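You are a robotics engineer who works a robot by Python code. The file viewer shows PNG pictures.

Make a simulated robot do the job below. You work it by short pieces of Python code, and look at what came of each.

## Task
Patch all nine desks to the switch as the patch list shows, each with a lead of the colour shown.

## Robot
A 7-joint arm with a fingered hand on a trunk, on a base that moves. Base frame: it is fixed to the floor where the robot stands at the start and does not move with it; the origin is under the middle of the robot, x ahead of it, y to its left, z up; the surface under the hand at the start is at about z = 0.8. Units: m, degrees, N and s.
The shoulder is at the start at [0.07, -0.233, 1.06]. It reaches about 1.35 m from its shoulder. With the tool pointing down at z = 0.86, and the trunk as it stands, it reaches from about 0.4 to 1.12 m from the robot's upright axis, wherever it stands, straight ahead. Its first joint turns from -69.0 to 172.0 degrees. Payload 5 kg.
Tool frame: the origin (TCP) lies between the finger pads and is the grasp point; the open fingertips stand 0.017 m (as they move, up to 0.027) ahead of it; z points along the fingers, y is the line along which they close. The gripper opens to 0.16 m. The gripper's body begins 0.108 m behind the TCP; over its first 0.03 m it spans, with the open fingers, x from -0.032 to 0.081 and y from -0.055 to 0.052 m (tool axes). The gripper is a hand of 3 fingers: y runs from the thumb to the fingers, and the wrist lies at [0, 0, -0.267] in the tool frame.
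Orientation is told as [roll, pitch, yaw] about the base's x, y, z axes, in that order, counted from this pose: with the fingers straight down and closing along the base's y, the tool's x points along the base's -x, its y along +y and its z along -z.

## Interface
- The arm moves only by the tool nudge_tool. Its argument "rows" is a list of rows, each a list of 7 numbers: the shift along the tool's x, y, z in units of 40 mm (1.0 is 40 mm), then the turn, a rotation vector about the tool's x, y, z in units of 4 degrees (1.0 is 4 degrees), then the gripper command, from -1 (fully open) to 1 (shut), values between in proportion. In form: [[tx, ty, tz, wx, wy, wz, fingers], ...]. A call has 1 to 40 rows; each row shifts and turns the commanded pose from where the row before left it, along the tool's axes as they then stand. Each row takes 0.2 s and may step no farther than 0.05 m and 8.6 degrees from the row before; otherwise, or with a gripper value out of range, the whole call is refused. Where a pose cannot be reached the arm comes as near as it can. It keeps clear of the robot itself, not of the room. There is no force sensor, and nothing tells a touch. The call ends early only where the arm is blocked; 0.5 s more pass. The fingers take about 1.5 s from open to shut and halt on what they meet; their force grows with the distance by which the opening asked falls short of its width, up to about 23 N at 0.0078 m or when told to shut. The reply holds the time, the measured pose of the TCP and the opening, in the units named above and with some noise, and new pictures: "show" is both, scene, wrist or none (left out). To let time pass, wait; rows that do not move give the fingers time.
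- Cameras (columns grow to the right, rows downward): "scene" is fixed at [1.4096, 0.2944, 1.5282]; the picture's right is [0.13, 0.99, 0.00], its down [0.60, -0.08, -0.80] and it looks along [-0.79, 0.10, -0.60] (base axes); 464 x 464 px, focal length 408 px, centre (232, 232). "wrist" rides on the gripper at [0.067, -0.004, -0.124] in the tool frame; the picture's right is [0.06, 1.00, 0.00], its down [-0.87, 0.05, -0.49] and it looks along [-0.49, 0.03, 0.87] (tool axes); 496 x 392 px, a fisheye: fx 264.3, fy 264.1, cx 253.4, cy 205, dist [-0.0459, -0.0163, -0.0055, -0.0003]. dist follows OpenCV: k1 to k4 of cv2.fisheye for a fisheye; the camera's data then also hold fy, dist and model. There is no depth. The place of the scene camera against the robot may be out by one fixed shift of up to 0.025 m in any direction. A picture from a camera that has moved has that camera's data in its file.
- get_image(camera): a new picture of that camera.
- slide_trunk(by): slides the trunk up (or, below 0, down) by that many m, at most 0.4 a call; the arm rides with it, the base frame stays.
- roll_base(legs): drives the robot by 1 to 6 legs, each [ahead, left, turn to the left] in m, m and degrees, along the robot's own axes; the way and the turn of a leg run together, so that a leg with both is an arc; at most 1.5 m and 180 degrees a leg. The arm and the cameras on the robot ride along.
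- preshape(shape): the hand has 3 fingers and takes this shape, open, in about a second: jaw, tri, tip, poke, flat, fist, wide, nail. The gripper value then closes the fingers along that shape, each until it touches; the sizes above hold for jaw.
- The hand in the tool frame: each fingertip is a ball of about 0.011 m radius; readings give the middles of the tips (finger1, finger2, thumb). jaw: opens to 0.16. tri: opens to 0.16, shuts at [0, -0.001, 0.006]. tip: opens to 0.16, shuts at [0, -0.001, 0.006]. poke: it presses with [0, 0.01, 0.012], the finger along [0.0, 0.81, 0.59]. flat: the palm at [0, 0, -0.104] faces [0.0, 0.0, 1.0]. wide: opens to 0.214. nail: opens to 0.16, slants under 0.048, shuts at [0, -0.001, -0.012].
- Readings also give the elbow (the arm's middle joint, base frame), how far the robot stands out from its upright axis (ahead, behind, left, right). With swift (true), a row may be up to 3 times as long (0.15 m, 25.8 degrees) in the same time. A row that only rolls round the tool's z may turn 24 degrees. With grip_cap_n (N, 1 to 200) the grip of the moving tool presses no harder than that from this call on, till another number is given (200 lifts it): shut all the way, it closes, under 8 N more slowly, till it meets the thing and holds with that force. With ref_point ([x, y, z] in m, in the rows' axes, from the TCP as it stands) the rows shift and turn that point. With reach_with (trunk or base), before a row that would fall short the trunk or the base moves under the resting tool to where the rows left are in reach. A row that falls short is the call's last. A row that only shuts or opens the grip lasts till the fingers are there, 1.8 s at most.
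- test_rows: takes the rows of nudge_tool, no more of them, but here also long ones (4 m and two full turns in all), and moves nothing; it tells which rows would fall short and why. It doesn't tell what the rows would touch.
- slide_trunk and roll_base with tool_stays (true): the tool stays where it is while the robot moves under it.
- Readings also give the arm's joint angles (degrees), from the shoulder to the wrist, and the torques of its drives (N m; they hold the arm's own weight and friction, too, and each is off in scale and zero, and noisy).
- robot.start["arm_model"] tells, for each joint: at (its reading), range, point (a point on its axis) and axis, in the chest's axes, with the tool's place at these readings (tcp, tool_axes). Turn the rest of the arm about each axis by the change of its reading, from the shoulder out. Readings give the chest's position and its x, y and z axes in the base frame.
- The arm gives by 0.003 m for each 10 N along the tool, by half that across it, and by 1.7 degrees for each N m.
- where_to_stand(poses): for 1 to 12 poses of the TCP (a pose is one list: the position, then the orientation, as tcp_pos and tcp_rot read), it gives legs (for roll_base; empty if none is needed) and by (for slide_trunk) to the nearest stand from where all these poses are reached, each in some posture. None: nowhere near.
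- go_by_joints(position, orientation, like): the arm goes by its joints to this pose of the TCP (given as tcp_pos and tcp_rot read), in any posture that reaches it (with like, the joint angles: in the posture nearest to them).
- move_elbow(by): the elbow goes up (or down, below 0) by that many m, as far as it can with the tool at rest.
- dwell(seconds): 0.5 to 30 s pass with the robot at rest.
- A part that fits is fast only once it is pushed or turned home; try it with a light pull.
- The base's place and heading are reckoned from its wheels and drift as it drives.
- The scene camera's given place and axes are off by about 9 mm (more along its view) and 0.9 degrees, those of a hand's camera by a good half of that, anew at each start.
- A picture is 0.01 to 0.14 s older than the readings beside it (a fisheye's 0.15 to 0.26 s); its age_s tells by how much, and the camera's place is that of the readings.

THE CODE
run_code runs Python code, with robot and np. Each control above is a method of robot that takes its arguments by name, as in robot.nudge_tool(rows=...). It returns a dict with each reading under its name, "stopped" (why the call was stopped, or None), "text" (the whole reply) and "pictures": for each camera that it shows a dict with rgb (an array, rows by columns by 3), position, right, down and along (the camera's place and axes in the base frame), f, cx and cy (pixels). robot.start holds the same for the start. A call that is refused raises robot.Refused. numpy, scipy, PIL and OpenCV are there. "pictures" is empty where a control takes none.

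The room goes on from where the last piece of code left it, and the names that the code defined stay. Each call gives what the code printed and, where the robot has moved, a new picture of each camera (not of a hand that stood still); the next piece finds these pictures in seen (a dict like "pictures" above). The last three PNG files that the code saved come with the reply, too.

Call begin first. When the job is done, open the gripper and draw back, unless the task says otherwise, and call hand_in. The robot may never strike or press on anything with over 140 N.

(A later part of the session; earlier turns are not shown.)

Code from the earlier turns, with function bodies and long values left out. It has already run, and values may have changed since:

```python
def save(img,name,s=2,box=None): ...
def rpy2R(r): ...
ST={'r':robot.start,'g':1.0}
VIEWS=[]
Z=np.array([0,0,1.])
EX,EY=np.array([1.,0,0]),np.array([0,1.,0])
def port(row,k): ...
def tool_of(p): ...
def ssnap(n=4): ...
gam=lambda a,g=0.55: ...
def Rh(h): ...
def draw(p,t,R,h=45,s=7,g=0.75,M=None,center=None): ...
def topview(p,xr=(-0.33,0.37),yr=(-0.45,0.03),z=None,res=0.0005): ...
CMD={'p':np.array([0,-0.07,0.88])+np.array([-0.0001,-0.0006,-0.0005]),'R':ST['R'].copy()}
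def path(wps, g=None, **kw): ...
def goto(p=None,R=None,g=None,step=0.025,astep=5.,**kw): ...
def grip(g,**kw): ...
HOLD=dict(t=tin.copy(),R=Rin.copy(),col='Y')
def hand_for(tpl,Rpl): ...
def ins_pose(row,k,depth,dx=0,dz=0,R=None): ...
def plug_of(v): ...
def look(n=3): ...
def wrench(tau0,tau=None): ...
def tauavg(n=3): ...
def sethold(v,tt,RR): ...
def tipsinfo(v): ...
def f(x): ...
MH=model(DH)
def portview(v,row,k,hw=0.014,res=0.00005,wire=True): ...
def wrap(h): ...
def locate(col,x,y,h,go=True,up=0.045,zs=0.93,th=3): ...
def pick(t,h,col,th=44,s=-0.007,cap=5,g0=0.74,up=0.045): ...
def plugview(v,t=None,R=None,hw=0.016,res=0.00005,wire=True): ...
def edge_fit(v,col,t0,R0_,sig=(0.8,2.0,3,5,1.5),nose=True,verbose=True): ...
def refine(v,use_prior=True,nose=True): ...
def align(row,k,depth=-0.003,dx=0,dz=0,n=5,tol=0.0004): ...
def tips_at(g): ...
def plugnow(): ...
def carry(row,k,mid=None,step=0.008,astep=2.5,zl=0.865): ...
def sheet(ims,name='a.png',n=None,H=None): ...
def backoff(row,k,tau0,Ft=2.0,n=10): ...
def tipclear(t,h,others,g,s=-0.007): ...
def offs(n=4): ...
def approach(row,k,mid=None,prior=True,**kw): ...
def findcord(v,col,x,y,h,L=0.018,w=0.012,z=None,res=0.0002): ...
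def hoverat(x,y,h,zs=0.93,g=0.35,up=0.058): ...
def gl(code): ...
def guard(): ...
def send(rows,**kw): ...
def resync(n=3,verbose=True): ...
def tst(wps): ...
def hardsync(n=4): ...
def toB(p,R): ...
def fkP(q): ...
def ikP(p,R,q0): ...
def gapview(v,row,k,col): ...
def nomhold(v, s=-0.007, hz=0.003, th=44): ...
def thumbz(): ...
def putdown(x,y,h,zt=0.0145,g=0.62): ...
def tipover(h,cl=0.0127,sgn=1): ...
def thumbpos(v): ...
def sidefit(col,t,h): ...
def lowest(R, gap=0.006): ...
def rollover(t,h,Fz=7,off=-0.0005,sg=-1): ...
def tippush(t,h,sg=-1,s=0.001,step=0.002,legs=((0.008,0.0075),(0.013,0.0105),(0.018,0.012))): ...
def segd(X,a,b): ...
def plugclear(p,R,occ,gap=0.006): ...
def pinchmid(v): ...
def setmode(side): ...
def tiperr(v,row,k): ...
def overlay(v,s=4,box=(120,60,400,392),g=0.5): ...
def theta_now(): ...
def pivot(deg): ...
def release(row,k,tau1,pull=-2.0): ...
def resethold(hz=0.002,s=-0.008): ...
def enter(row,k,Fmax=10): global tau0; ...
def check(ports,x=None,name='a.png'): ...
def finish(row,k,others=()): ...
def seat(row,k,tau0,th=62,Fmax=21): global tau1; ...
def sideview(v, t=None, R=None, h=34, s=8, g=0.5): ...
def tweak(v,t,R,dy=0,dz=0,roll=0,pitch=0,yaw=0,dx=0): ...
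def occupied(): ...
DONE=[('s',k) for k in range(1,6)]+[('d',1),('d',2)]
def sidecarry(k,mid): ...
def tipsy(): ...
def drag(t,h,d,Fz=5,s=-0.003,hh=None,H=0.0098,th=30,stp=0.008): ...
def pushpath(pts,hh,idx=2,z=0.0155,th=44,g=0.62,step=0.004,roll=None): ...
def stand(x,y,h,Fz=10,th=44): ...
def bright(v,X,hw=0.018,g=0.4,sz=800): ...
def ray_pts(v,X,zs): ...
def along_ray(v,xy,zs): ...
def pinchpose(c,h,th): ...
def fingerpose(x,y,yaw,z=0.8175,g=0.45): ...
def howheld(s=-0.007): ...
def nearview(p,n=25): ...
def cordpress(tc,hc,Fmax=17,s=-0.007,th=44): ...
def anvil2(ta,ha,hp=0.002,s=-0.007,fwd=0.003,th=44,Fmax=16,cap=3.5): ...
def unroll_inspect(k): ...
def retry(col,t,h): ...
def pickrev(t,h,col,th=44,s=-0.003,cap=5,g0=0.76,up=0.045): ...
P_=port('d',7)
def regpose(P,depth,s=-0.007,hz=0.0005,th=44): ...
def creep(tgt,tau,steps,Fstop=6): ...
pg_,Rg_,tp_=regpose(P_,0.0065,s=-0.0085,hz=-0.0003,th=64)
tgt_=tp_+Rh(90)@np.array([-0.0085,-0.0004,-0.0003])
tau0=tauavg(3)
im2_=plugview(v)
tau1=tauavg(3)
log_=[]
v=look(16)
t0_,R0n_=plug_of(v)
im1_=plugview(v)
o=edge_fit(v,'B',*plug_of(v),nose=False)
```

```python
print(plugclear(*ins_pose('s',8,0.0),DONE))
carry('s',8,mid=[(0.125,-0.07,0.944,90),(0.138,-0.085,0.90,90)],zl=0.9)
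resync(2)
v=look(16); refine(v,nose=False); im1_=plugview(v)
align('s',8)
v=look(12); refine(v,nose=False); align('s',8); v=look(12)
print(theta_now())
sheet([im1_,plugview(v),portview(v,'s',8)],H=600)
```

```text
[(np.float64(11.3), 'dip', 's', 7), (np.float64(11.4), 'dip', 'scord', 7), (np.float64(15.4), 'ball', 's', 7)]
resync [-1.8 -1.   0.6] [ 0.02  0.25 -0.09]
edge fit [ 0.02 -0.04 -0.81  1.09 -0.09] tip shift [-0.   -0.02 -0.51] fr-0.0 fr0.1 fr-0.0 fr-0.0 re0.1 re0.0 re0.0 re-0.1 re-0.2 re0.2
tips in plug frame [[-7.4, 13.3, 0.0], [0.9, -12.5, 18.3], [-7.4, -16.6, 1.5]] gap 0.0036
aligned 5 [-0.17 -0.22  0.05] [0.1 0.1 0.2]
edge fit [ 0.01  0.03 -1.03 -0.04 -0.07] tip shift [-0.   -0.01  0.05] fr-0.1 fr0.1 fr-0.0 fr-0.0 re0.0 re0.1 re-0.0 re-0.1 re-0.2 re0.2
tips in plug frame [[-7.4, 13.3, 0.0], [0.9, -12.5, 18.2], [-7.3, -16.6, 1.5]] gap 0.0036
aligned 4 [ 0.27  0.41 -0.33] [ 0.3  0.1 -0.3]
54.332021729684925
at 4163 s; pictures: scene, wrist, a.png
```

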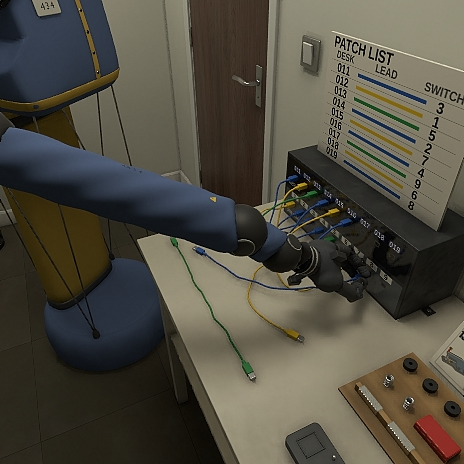

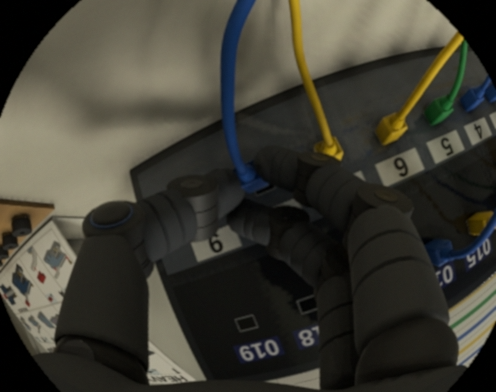

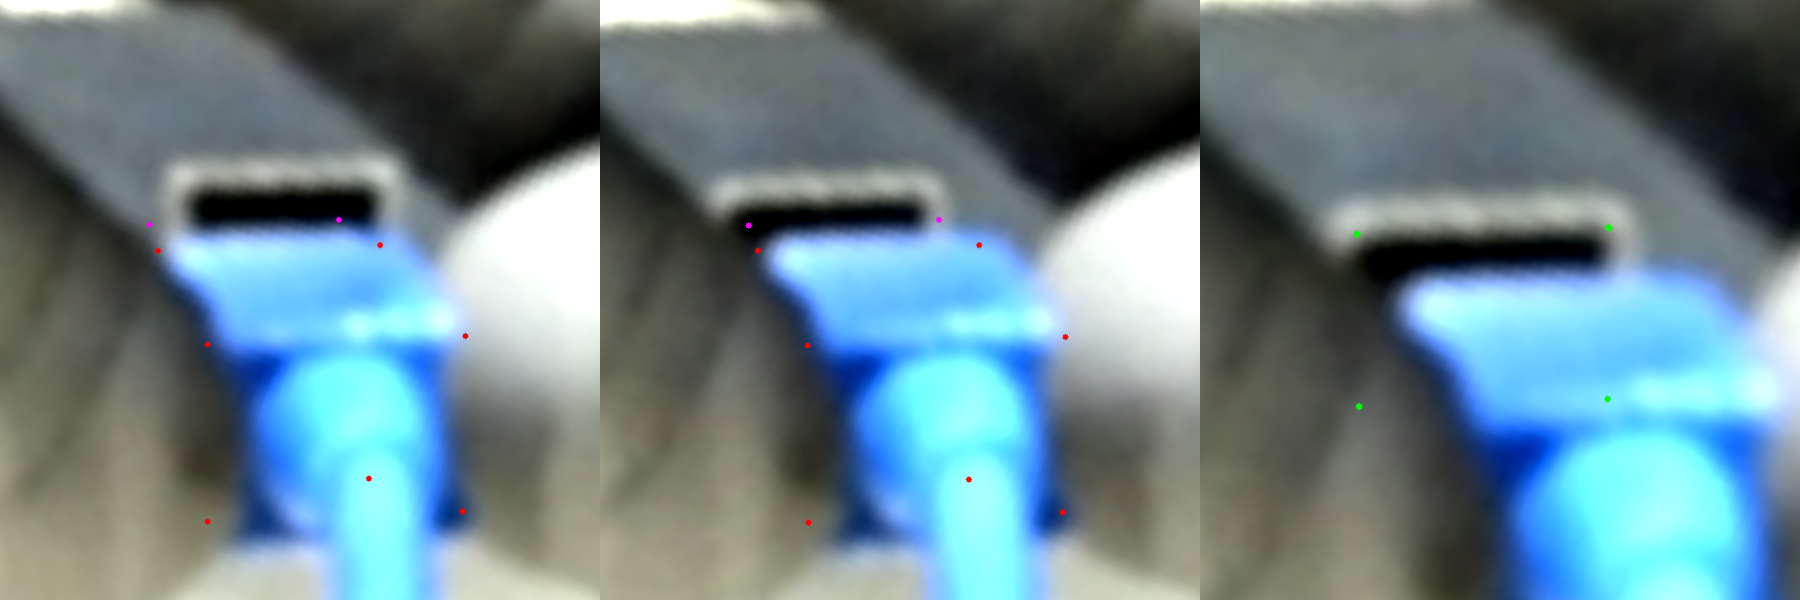

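```python
tweak(v,*plug_of(v),dy=-0.35,yaw=-1.5,pitch=0.7); align('s',8)
e=enter('s',8); tipsy()
```

```text
aligned 5 [ 0.34 -0.19 -0.07] [-0.3 -0.4  0. ]
feed (0.4 -3.4 -0.0|-0 0 0) (0.7 -1.4 -0.4|0 1 -1) (0.2 -0.5 -0.4|0 0 0) (-0.1 0.1 -1.1|0 0 -0) (-0.4 1.3 -0.2|0 1 -1) (-0.2 2.1 0.1|-0 3 -1) (-0.6 2.7 0.3|-1 3 0) (-0.3 3.0 0.5|-0 4 -0) (0.7 4.0 -0.5|0 5 -0) (0.4 5.9 0.6|-0 4 0) (0.7 6.5 0.6|0 5 -0) (0.6 7.1 0.1|0 7 -1)
depth 7.2 theta 55.0
tip centres y [-25.2 -16.2 -24.9] nail y [-15.5  -6.4 -15.1]
at 4185 s; pictures: scene, wrist, a.png
```

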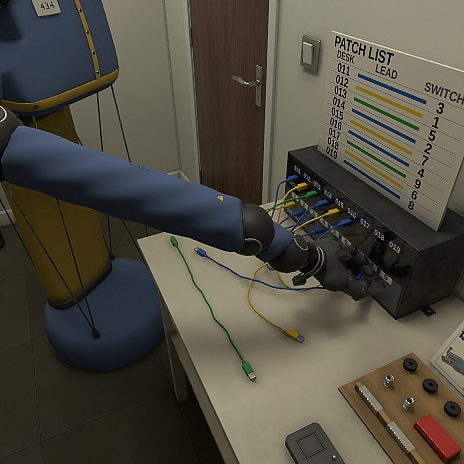

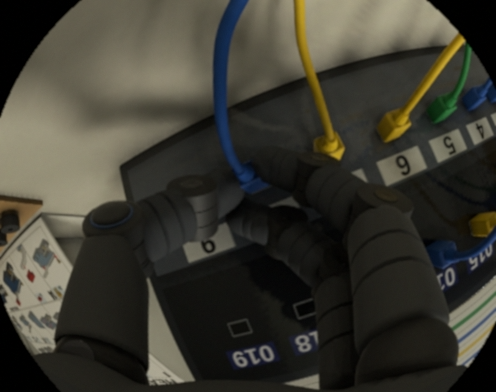

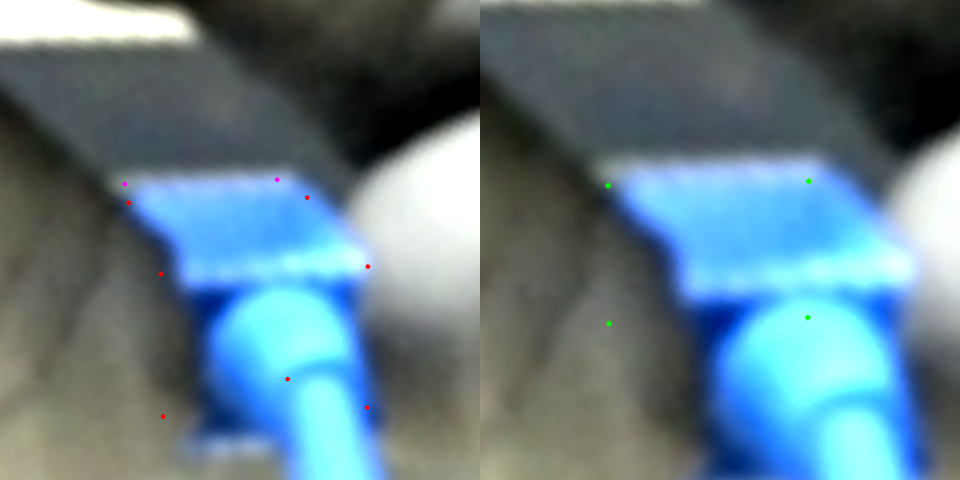

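```python
e=seat('s',8,tau0); print(e); tipsy()
```

```text
backoff F [ 0.2 -0.5 -0.9]
centred 4 [0.  5.7 0.3]
feed (0.0 5.6 0.3|0 1 -1) (-0.4 5.7 0.2|-1 2 -1) (-0.1 6.1 0.5|0 7 0) (-0.1 6.5 0.1|-0 10 -1) (0.2 6.8 -0.1|1 11 -1) (0.4 7.2 -0.4|1 12 -1) (0.6 7.7 -0.2|2 15 -2) (0.5 8.2 -0.6|1 17 -3) (0.5 8.9 -0.1|1 18 -2) (0.2 9.3 0.0|0 19 -2) (-0.2 12.9 0.5|1 15 -1) (-0.1 13.1 0.4|1 16 -1) (0.0 13.3 0.4|3 20 -2) (0.1 13.5 0.2|3 22 -2)
[0.0001 0.0135 0.0002]
tip centres y [-17.7 -11.8 -18.1] nail y [-7.2 -1.3 -7.6]
at 4213 s; pictures: scene, wrist, b.png
```

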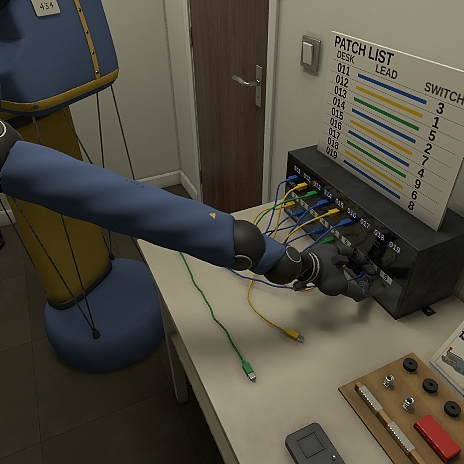

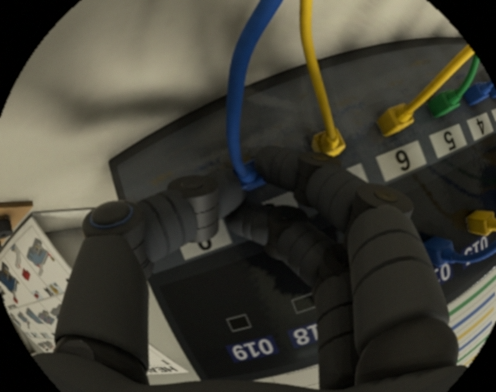

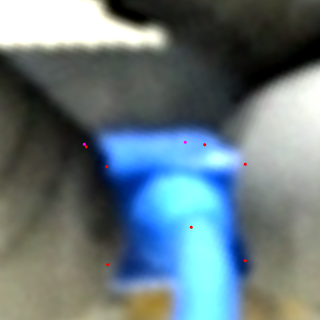

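```python
release('s',8,tau1)
v=check([('s',8),('s',7)],x=port('s',8)[0]-0.01)
DONE.append(('s',8))
s_=ssnap(6); save(gam(topview(s_,res=0.0007),0.7),'b.png',1)
```

```text
pull (0.1 13.4 0.2|3 22 -2) (-0.2 13.2 0.7|-0 15 1) (-0.4 12.6 1.1|-0 8 2) (-0.8 12.5 1.3|-3 5 1) (-0.8 12.4 1.5|-1 3 2) (-0.9 12.1 1.9|-1 1 2) (-0.9 12.0 1.8|-2 1 1) (-1.1 11.7 1.7|-1 -2 1)
resync [-0.7 -2.2  0.3] [0.1  0.2  0.01]
s 8 gap 0.1 rms 0.22; s 7 gap 0.3 rms 0.15;
at 4242 s; pictures: scene, wrist, a.png, b.png
```

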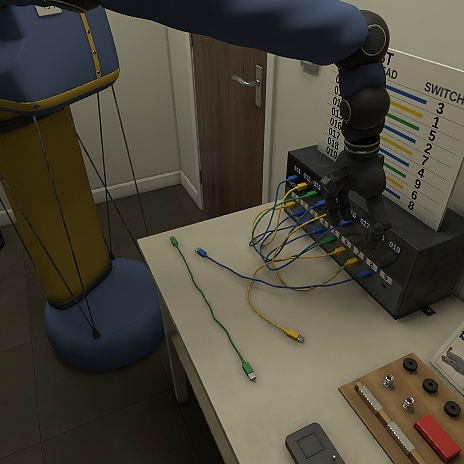

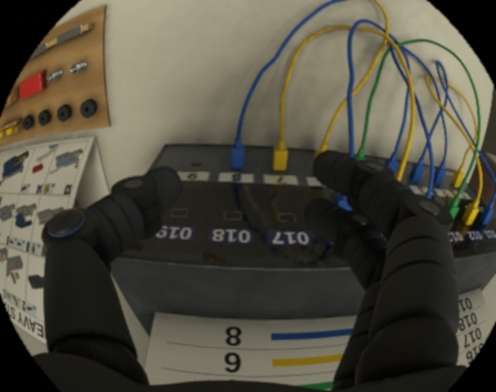

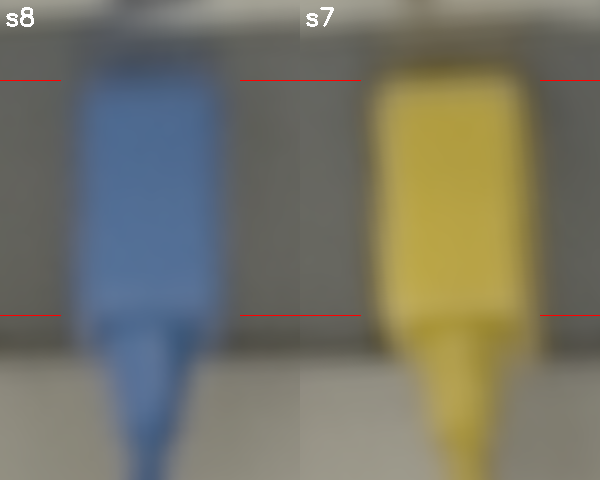

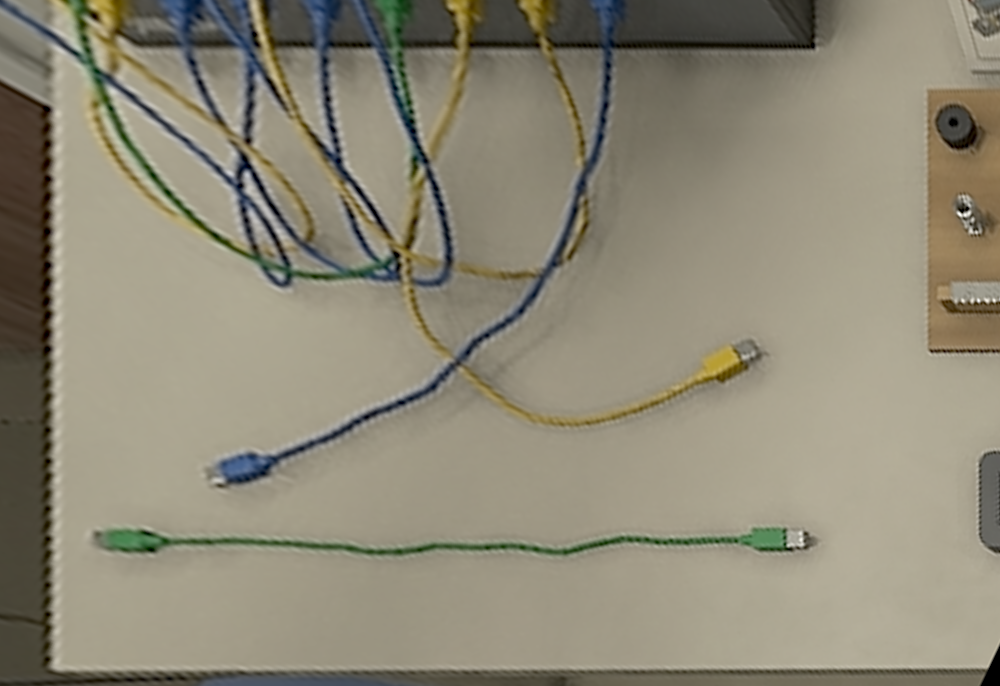

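```python
path([(np.array([0.10,-0.22,1.02]),None,0.02,4),(np.array([-0.05,-0.30,1.0]),rpy2R([0,-8,140]),0.02,5)])
ta,ha,v,ima_=locate('B',-0.162,-0.298,193,go=True,zs=0.95); ha=wrap(ha); print(ta,ha)
imw_=gam(v['rgb'],0.7)
t,h,v,im=locate('G',-0.234,-0.3495,180,go=False); h=wrap(h); print(t,h)
resync()
print(tipclear(t,h,[(ta,ha)],0.77),ST['r']['joint angles'])
sheet([ima_,im,imw_])
```

```text
plug B [-0.1564 -0.2984  0.8057] h -161.6 rms 0.051 rp [0. 0.]
[-0.1564 -0.2984  0.8057] 198.39037889405301
plug G [-0.2345 -0.3486  0.8057] h 180.0 rms 0.032 rp [0. 0.]
[-0.2345 -0.3486  0.8057] 179.96286451192464
resync [ 2.4  2.8 -2. ] [ 0.19 -0.25 -0.12]
[np.float64(65.6), np.float64(38.1)] [94.4, 34.8, -124.9, 122.3, -60.7, -10.3, -51.5]
at 4255 s; pictures: scene, wrist, a.png
```

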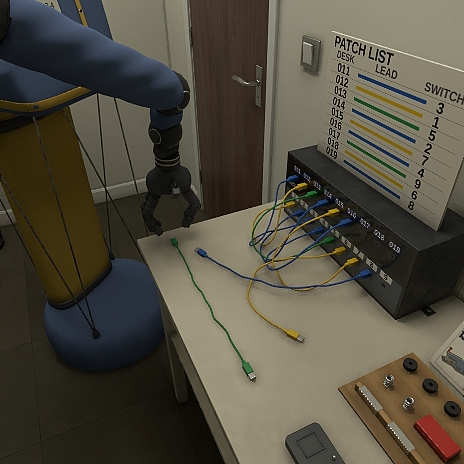

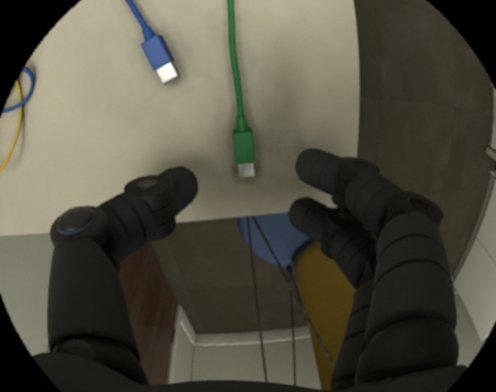

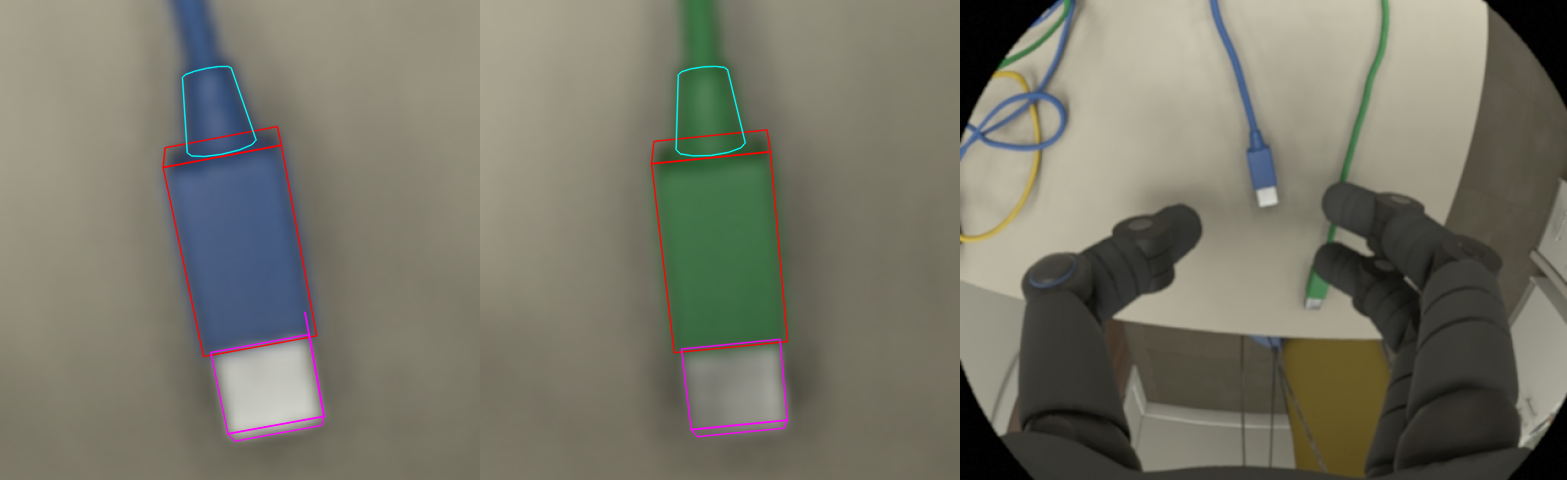

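```python
setmode(False)
ims=pick(t,h,'G',g0=0.77)
print([round(1000*float(np.linalg.norm(np.array(v_['tips'][0])-np.array(v_['tips'][2]))),1) for v_ in VIEWS[-4:] if v_ is not None and 'tips' in v_])
sheet(ims+howheld())
```

```text
hand fit [-0.03  2.56  0.44 -0.34 -0.09  0.36  2.3  -1.78] rms 0.29 tip shift [-0.03  2.71  0.48]
touch 4.6 pressed 3.8 [ -0.2   1.9 -10.9]
hand fit [ 0.04 -0.61 -0.96 -2.81  5.58  0.91  2.38 -2.55] rms 0.31 tip shift [-0.08 -0.28 -3.34]
hand fit [ 0.   -0.66 -0.9   0.25  0.38 -2.97  1.08 -0.75] rms 0.36 tip shift [-0.03 -1.93 -1.06]
tips in plug frame [[-7.9, 15.4, 9.3], [6.6, -3.2, 27.2], [-7.0, -17.6, 9.5]] gap 0.0055
[76.6, 43.7, 33.0, 33.0]
at 4274 s; pictures: scene, wrist, a.png
```

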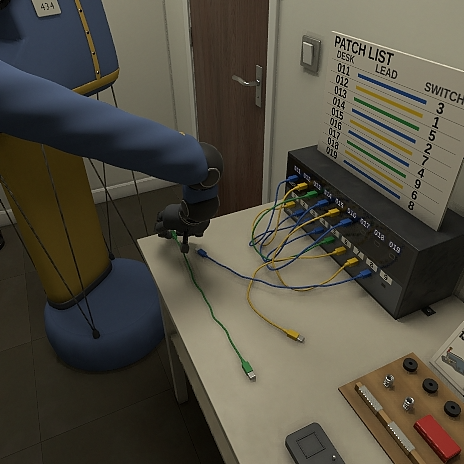

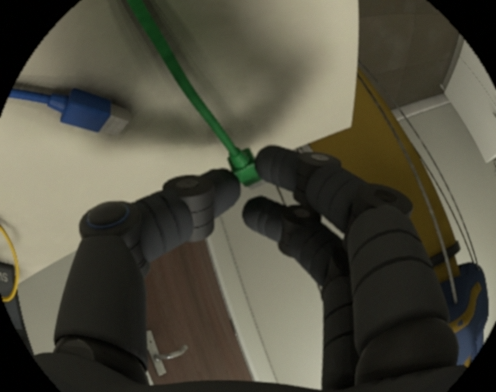

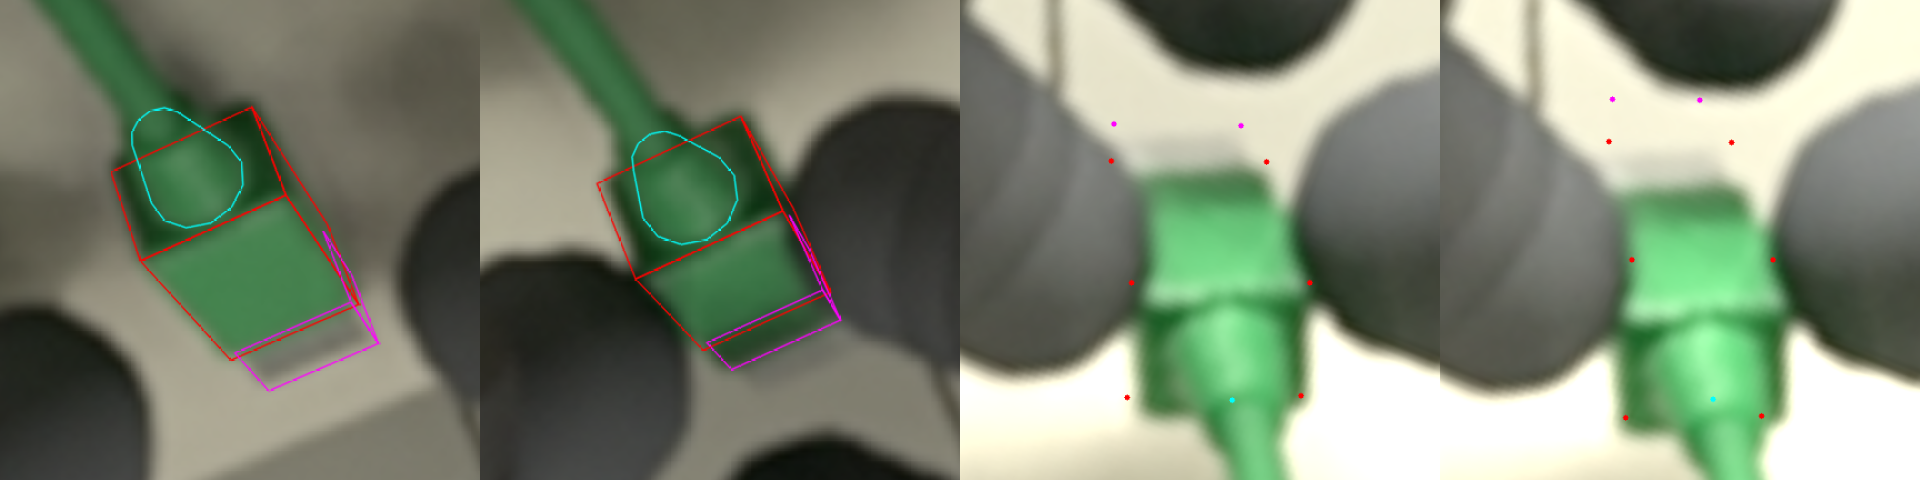

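```python
v,ims=anvil2(ta,ha,hp=0.002,Fmax=12,cap=5)
sheet(ims)
s_=ssnap(4); save(gam(topview(s_,res=0.0007),0.7),'b.png',1)
```

```text
resync [ 0.5 -1.1 -0.5] [-0.41 -0.03  0.2 ]
(0.2 9.9|0) (-1.4 7.6|-2) (1.3 7.6|-4) (0.5 7.1|-6) (-0.1 6.7|-6) (1.1 5.7|-7) (1.5 3.1|-4) (1.3 3.1|-5) (0.8 3.5|-10) (0.4 3.4|-15)
F [  1.7   1.2 -10.2] tips 29.4
at 4297 s; pictures: scene, wrist, a.png, b.png
```

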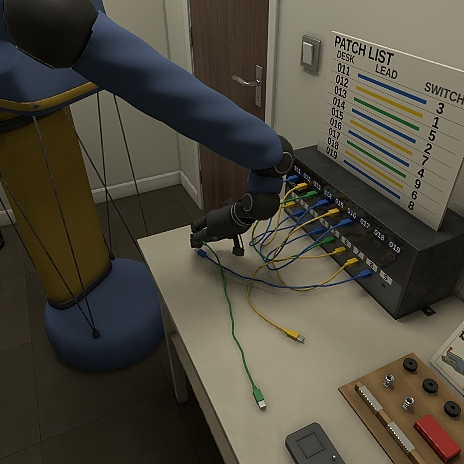

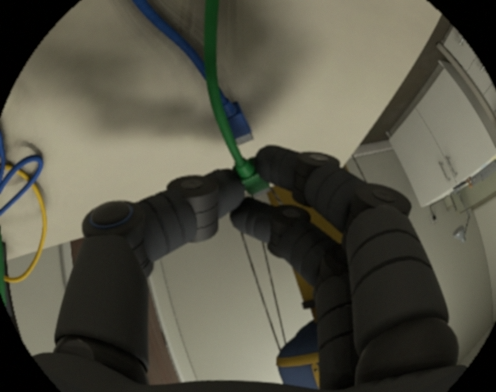

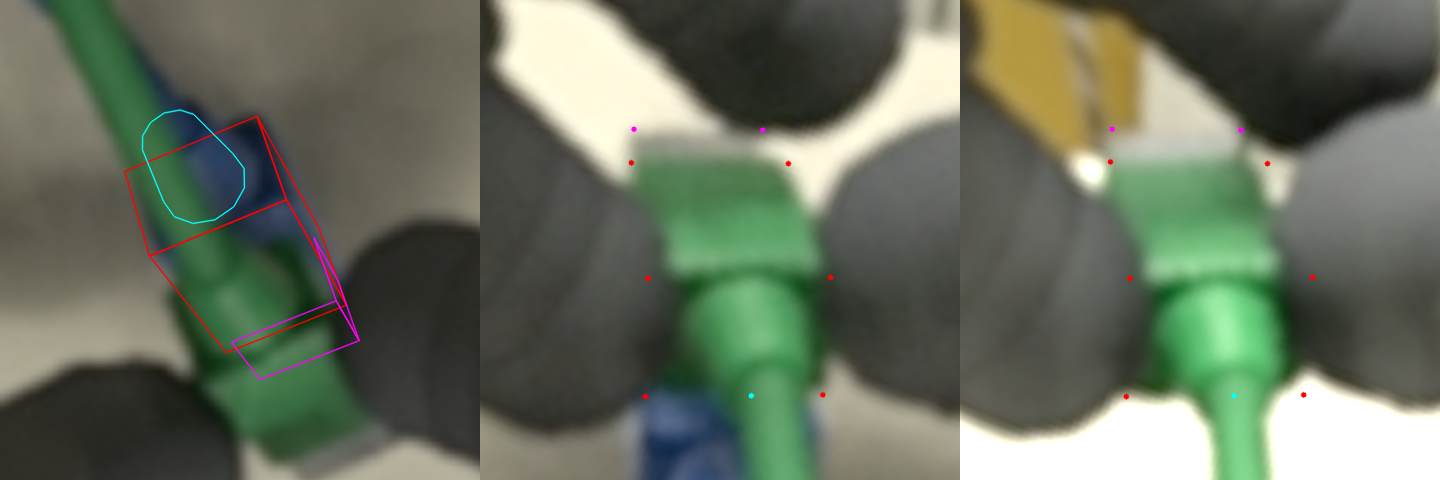

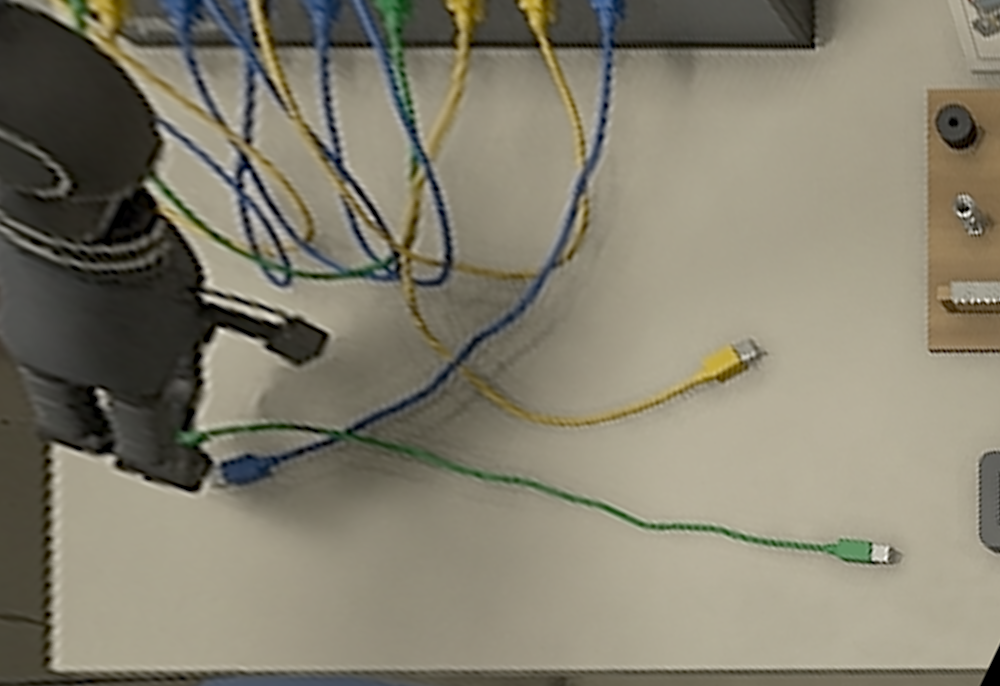

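```python
v=resethold(hz=0.0025,s=-0.0085)
W_=[hand_for(np.array(q_),Rh(h_)) for q_,h_ in [((-0.14,-0.29,0.88),185),((-0.08,-0.28,0.95),165),((0.02,-0.22,1.02),140),((0.13,-0.15,1.02),112),((0.184,-0.11,0.95),95)]]
tst(W_)
ims_=[]
for i_,w_ in enumerate(W_):
    path([(w_[0],w_[1],0.008,2.5)])
    if i_>0: s_=ssnap(3); ims_.append(gam(topview(s_,xr=(-0.25,0.38),yr=(-0.44,0.0),res=0.0008),0.7))
sheet(ims_,H=550)
```

```text
tips in plug frame [[-8.6, 13.6, 0.9], [5.6, -11.2, 17.6], [-8.4, -17.1, 4.1]] gap 0.0017
16 every row is in reach
fingertips at the last pose, as now bent (base frame): [[0.802, 0.574, 0.952], [0.818, 0.596, 0.969], [0.829, 0.586, 0.954]]
at 4313 s; pictures: scene, wrist, a.png
```

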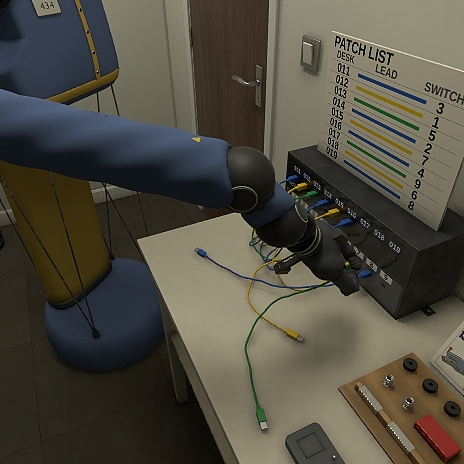

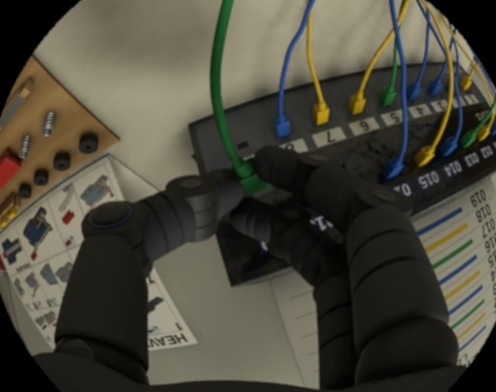

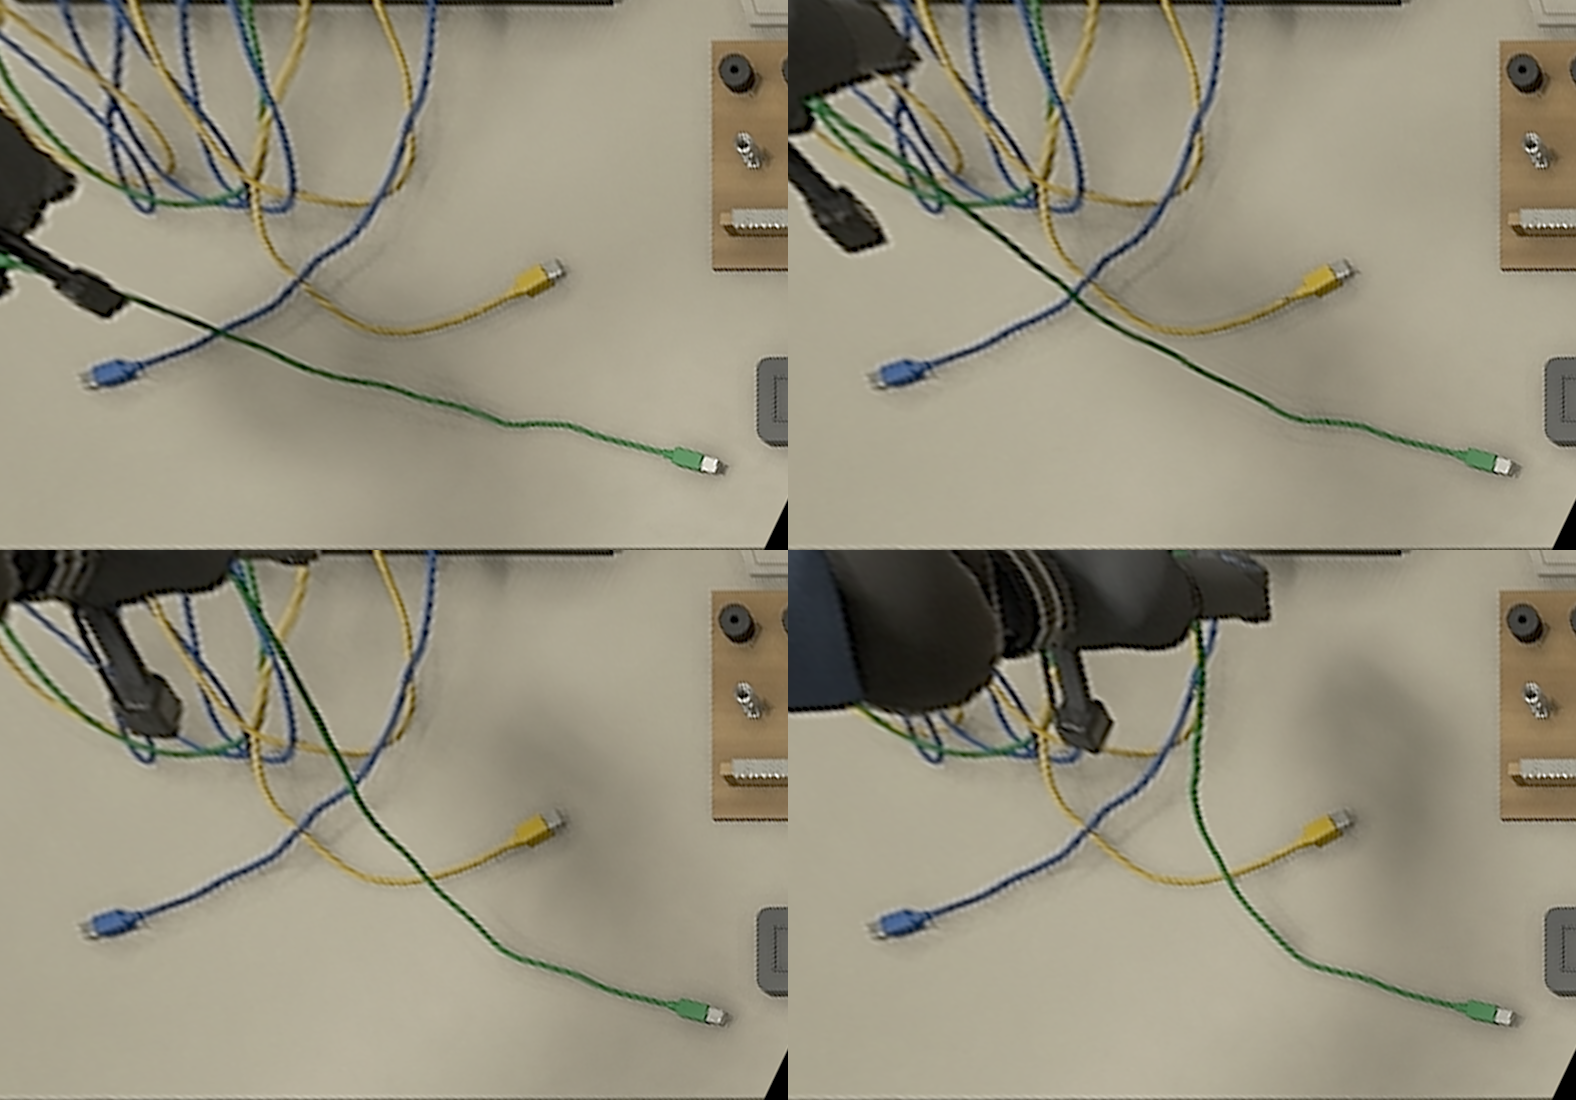

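```python
resync()
print(plugclear(*ins_pose('s',9,0.0),DONE))
tst([hand_for(np.array([0.184,-0.085,0.863]),Rh(90)),ins_pose('s',9,0.014)])
v=approach('s',9,mid=[(0.184,-0.095,0.90,90)],zl=0.885,prior=False)
print(ST['r']['joint angles'])
```

```text
resync [-2.  -1.1 -0.3] [ 0.33  0.26 -0.33]
[(np.float64(11.6), 'dip', 's', 8), (np.float64(12.7), 'dip', 'scord', 8), (np.float64(15.4), 'ball', 's', 8)]
4 every row is in reach
fingertips at the last pose, as now bent (base frame): [[0.772, 0.669, 0.86], [0.788, 0.691, 0.877], [0.799, 0.68, 0.862]]
edge fit [-0.22 -0.65 -2.19  0.28  0.42] tip shift [-0.   -0.05 -0.77] fr0.0 fr-0.0 fr0.1 fr-0.0 re0.2 re0.1 re-0.1 re-0.2 re-0.1 re-0.0
tips in plug frame [[-8.9, 14.1, 1.1], [5.5, -11.3, 18.0], [-8.5, -16.8, 4.4]] gap 0.0026
aligned 3 [-0.05  1.04  0.26] [ 0.3  0.1 -0.1]
edge fit [-0.22  0.03 -1.46 -0.04  0.3 ] tip shift [-0.   -0.1   0.05] fr-0.1 fr0.1 fr0.1 fr-0.1 re0.1 re0.1 re-0.0 re-0.2 re-0.1 re0.1
tips in plug frame [[-8.9, 14.1, 1.2], [5.5, -11.3, 17.9], [-8.5, -16.8, 4.2]] gap 0.0026
aligned 2 [-0.13  0.06  0.17] [-0.2 -0.1  0.2]
[71.8, 31.5, -89.4, 54.9, -36.9, 17.8, -2.2]
at 4325 s; pictures: scene, wrist, a.png
```

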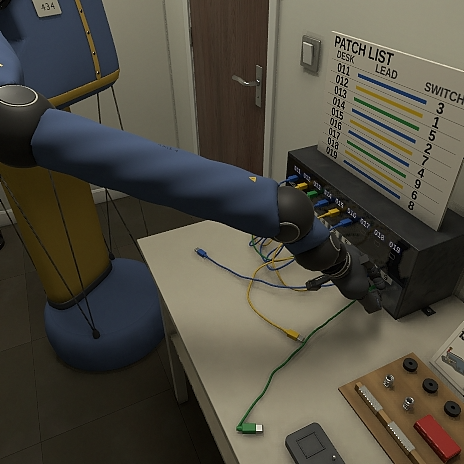

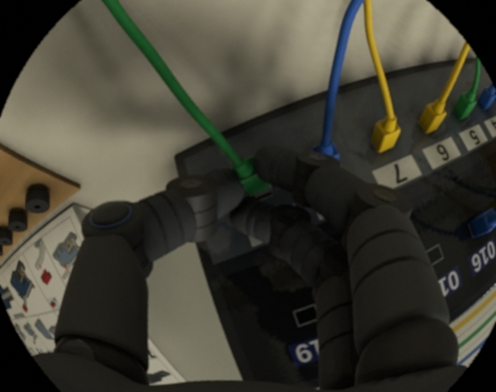

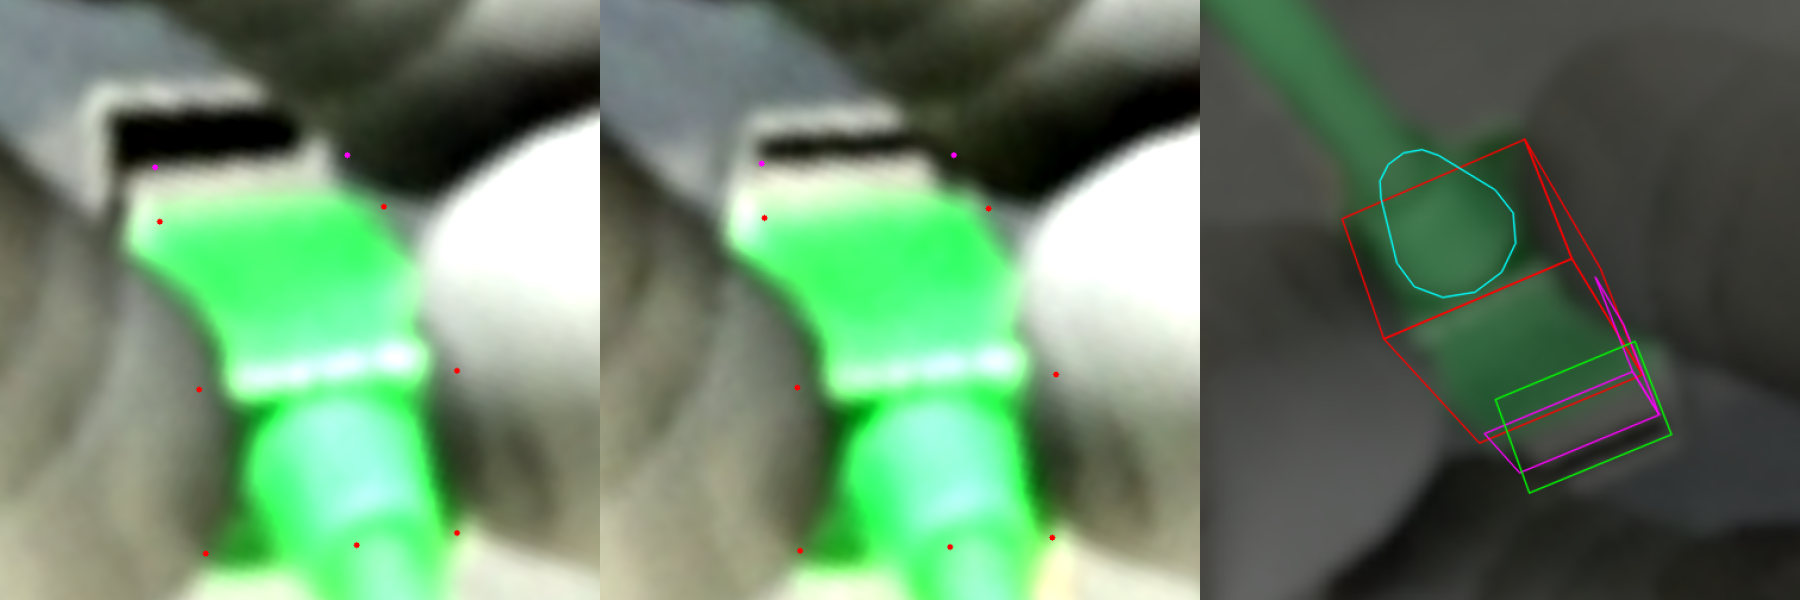

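```python
tweak(v,*plug_of(v),dy=0.45,yaw=2.8); align('s',9)
v=look(12); sheet([plugview(v),portview(v,'s',9)],H=600)
s_=ssnap(4); save(gam(topview(s_,xr=(-0.25,0.42),yr=(-0.47,0.0),res=0.0007),0.7),'b.png',1)
```

```text
aligned 3 [-0.19 -0.2  -0.16] [-0.2  0.1 -0.2]
at 4327 s; pictures: scene, wrist, a.png, b.png
```

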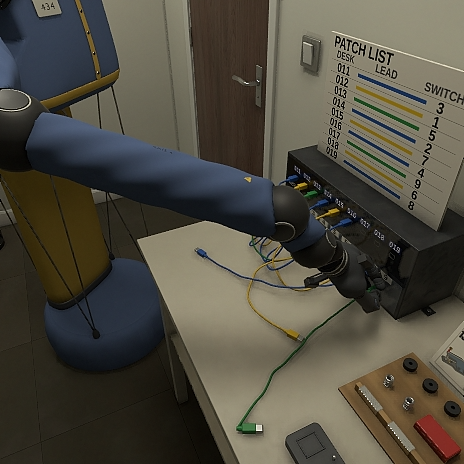

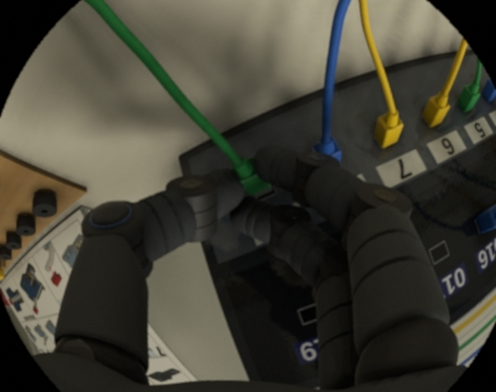

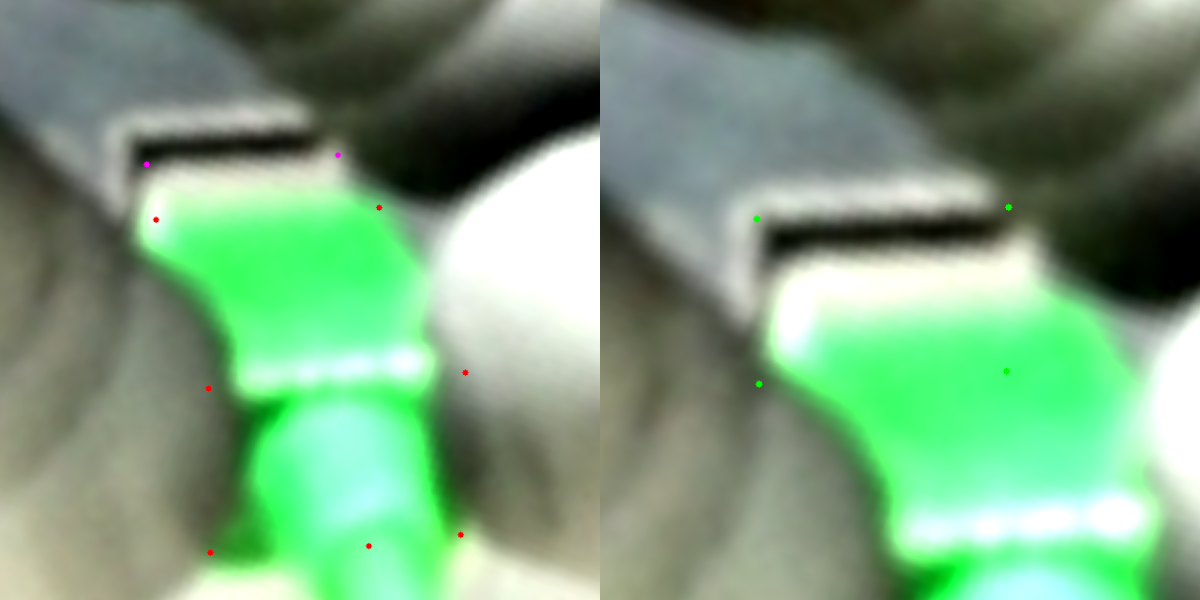

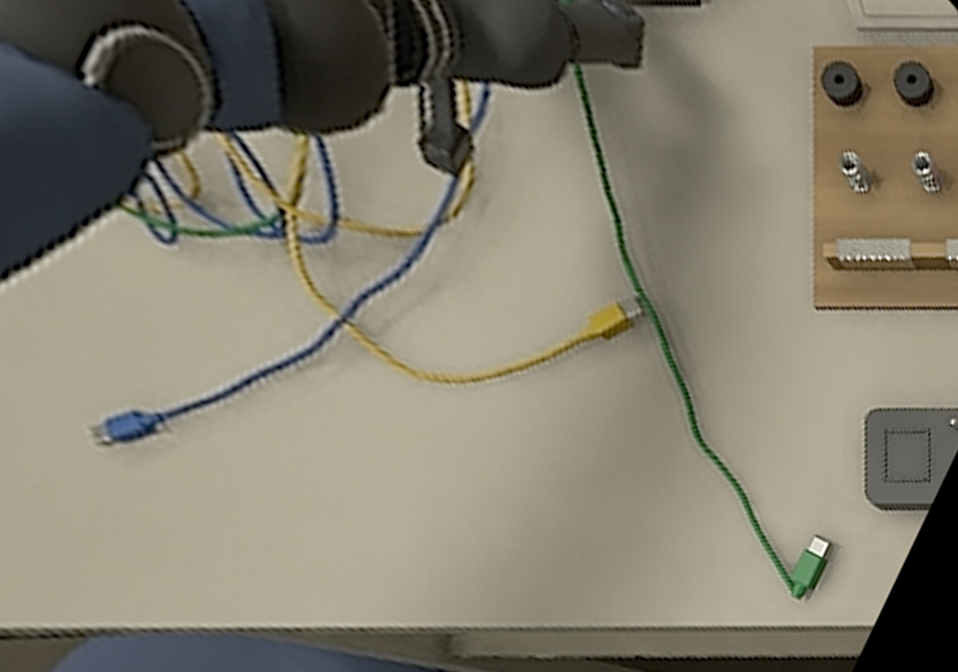

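```python
tweak(v,*plug_of(v),dy=0.2); align('s',9)
e=enter('s',9); tipsy()
```

```text
aligned 3 [ 0.26 -0.3  -0.15] [ 0.1 -0.4  0.3]
feed (0.3 -3.3 -0.2|-0 -0 -0) (-0.5 -2.7 0.1|0 -0 -0) (0.2 -2.3 0.2|0 0 -0) (-0.1 -1.5 -0.7|0 0 -0) (-0.3 -0.3 -1.1|0 0 -0) (0.2 1.8 -0.7|1 2 -0) (0.4 2.1 -0.9|0 2 -0) (0.6 3.4 0.3|0 3 0) (0.6 3.4 0.3|0 4 -0) (0.4 3.9 -0.1|-0 6 -1) (0.2 5.8 -0.1|-0 7 -1) (0.5 6.4 -0.0|0 7 -1) (0.7 7.0 0.2|1 8 -2)
depth 7.2 theta 44.4
tip centres y [-25.8 -14.  -25.2] nail y [-17.4  -5.6 -16.8]
at 4352 s; pictures: scene, wrist, a.png
```

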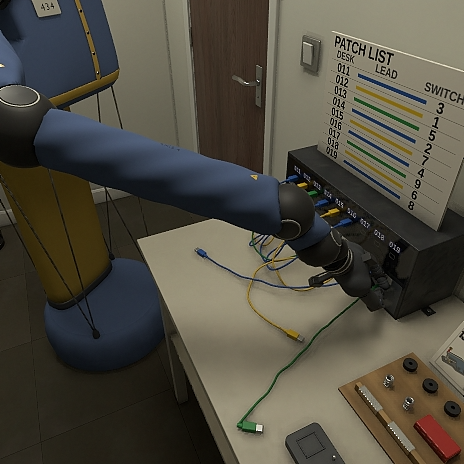

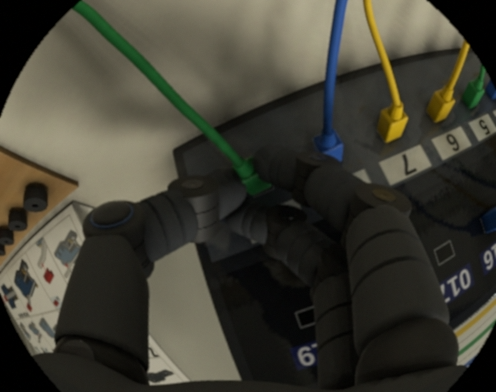

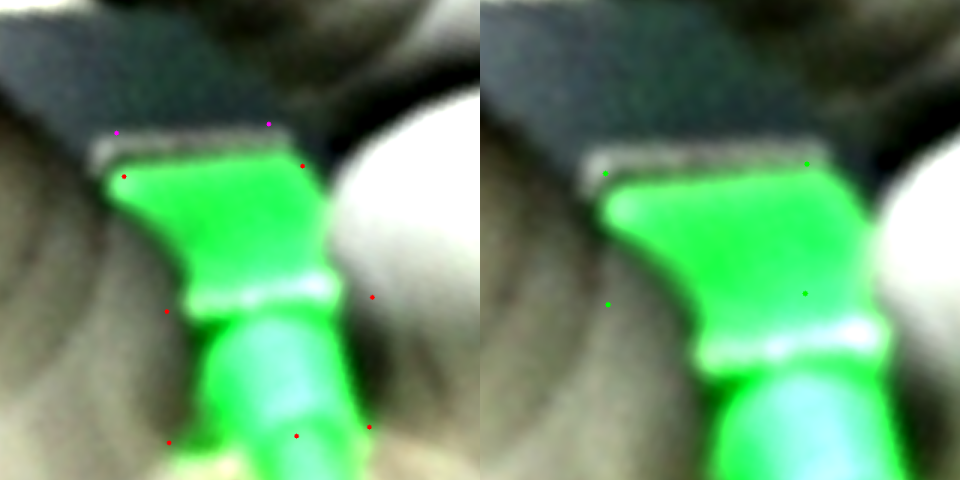

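```python
e=seat('s',9,tau0); print(e); tipsy()
```

```text
backoff F [ 0.5 -0.5 -0.8]
centred 3 [ 0.5  5.2 -0.2]
feed (0.5 5.2 -0.2|0 0 -0) (0.8 5.3 -0.2|1 2 0) (1.1 6.3 -0.6|1 5 1) (1.4 6.6 -0.8|1 8 1) (1.9 6.8 -1.2|2 12 -2) (2.1 6.7 -0.6|3 13 -0) (1.8 7.2 -0.6|1 14 -1) (1.9 8.3 -0.6|2 15 -2) (1.5 9.1 0.3|1 16 -0) (1.5 9.4 0.1|1 17 -1) (1.0 13.3 0.4|2 15 -1) (1.0 13.3 0.3|2 15 -1) (0.8 13.2 0.9|1 15 0) (1.0 13.7 0.5|3 20 -1) (1.3 13.8 0.6|4 22 0)
[0.0013 0.0138 0.0006]
tip centres y [-19.3 -12.9 -19.9] nail y [-8.8 -2.4 -9.3]
at 4382 s; pictures: scene, wrist, b.png
```

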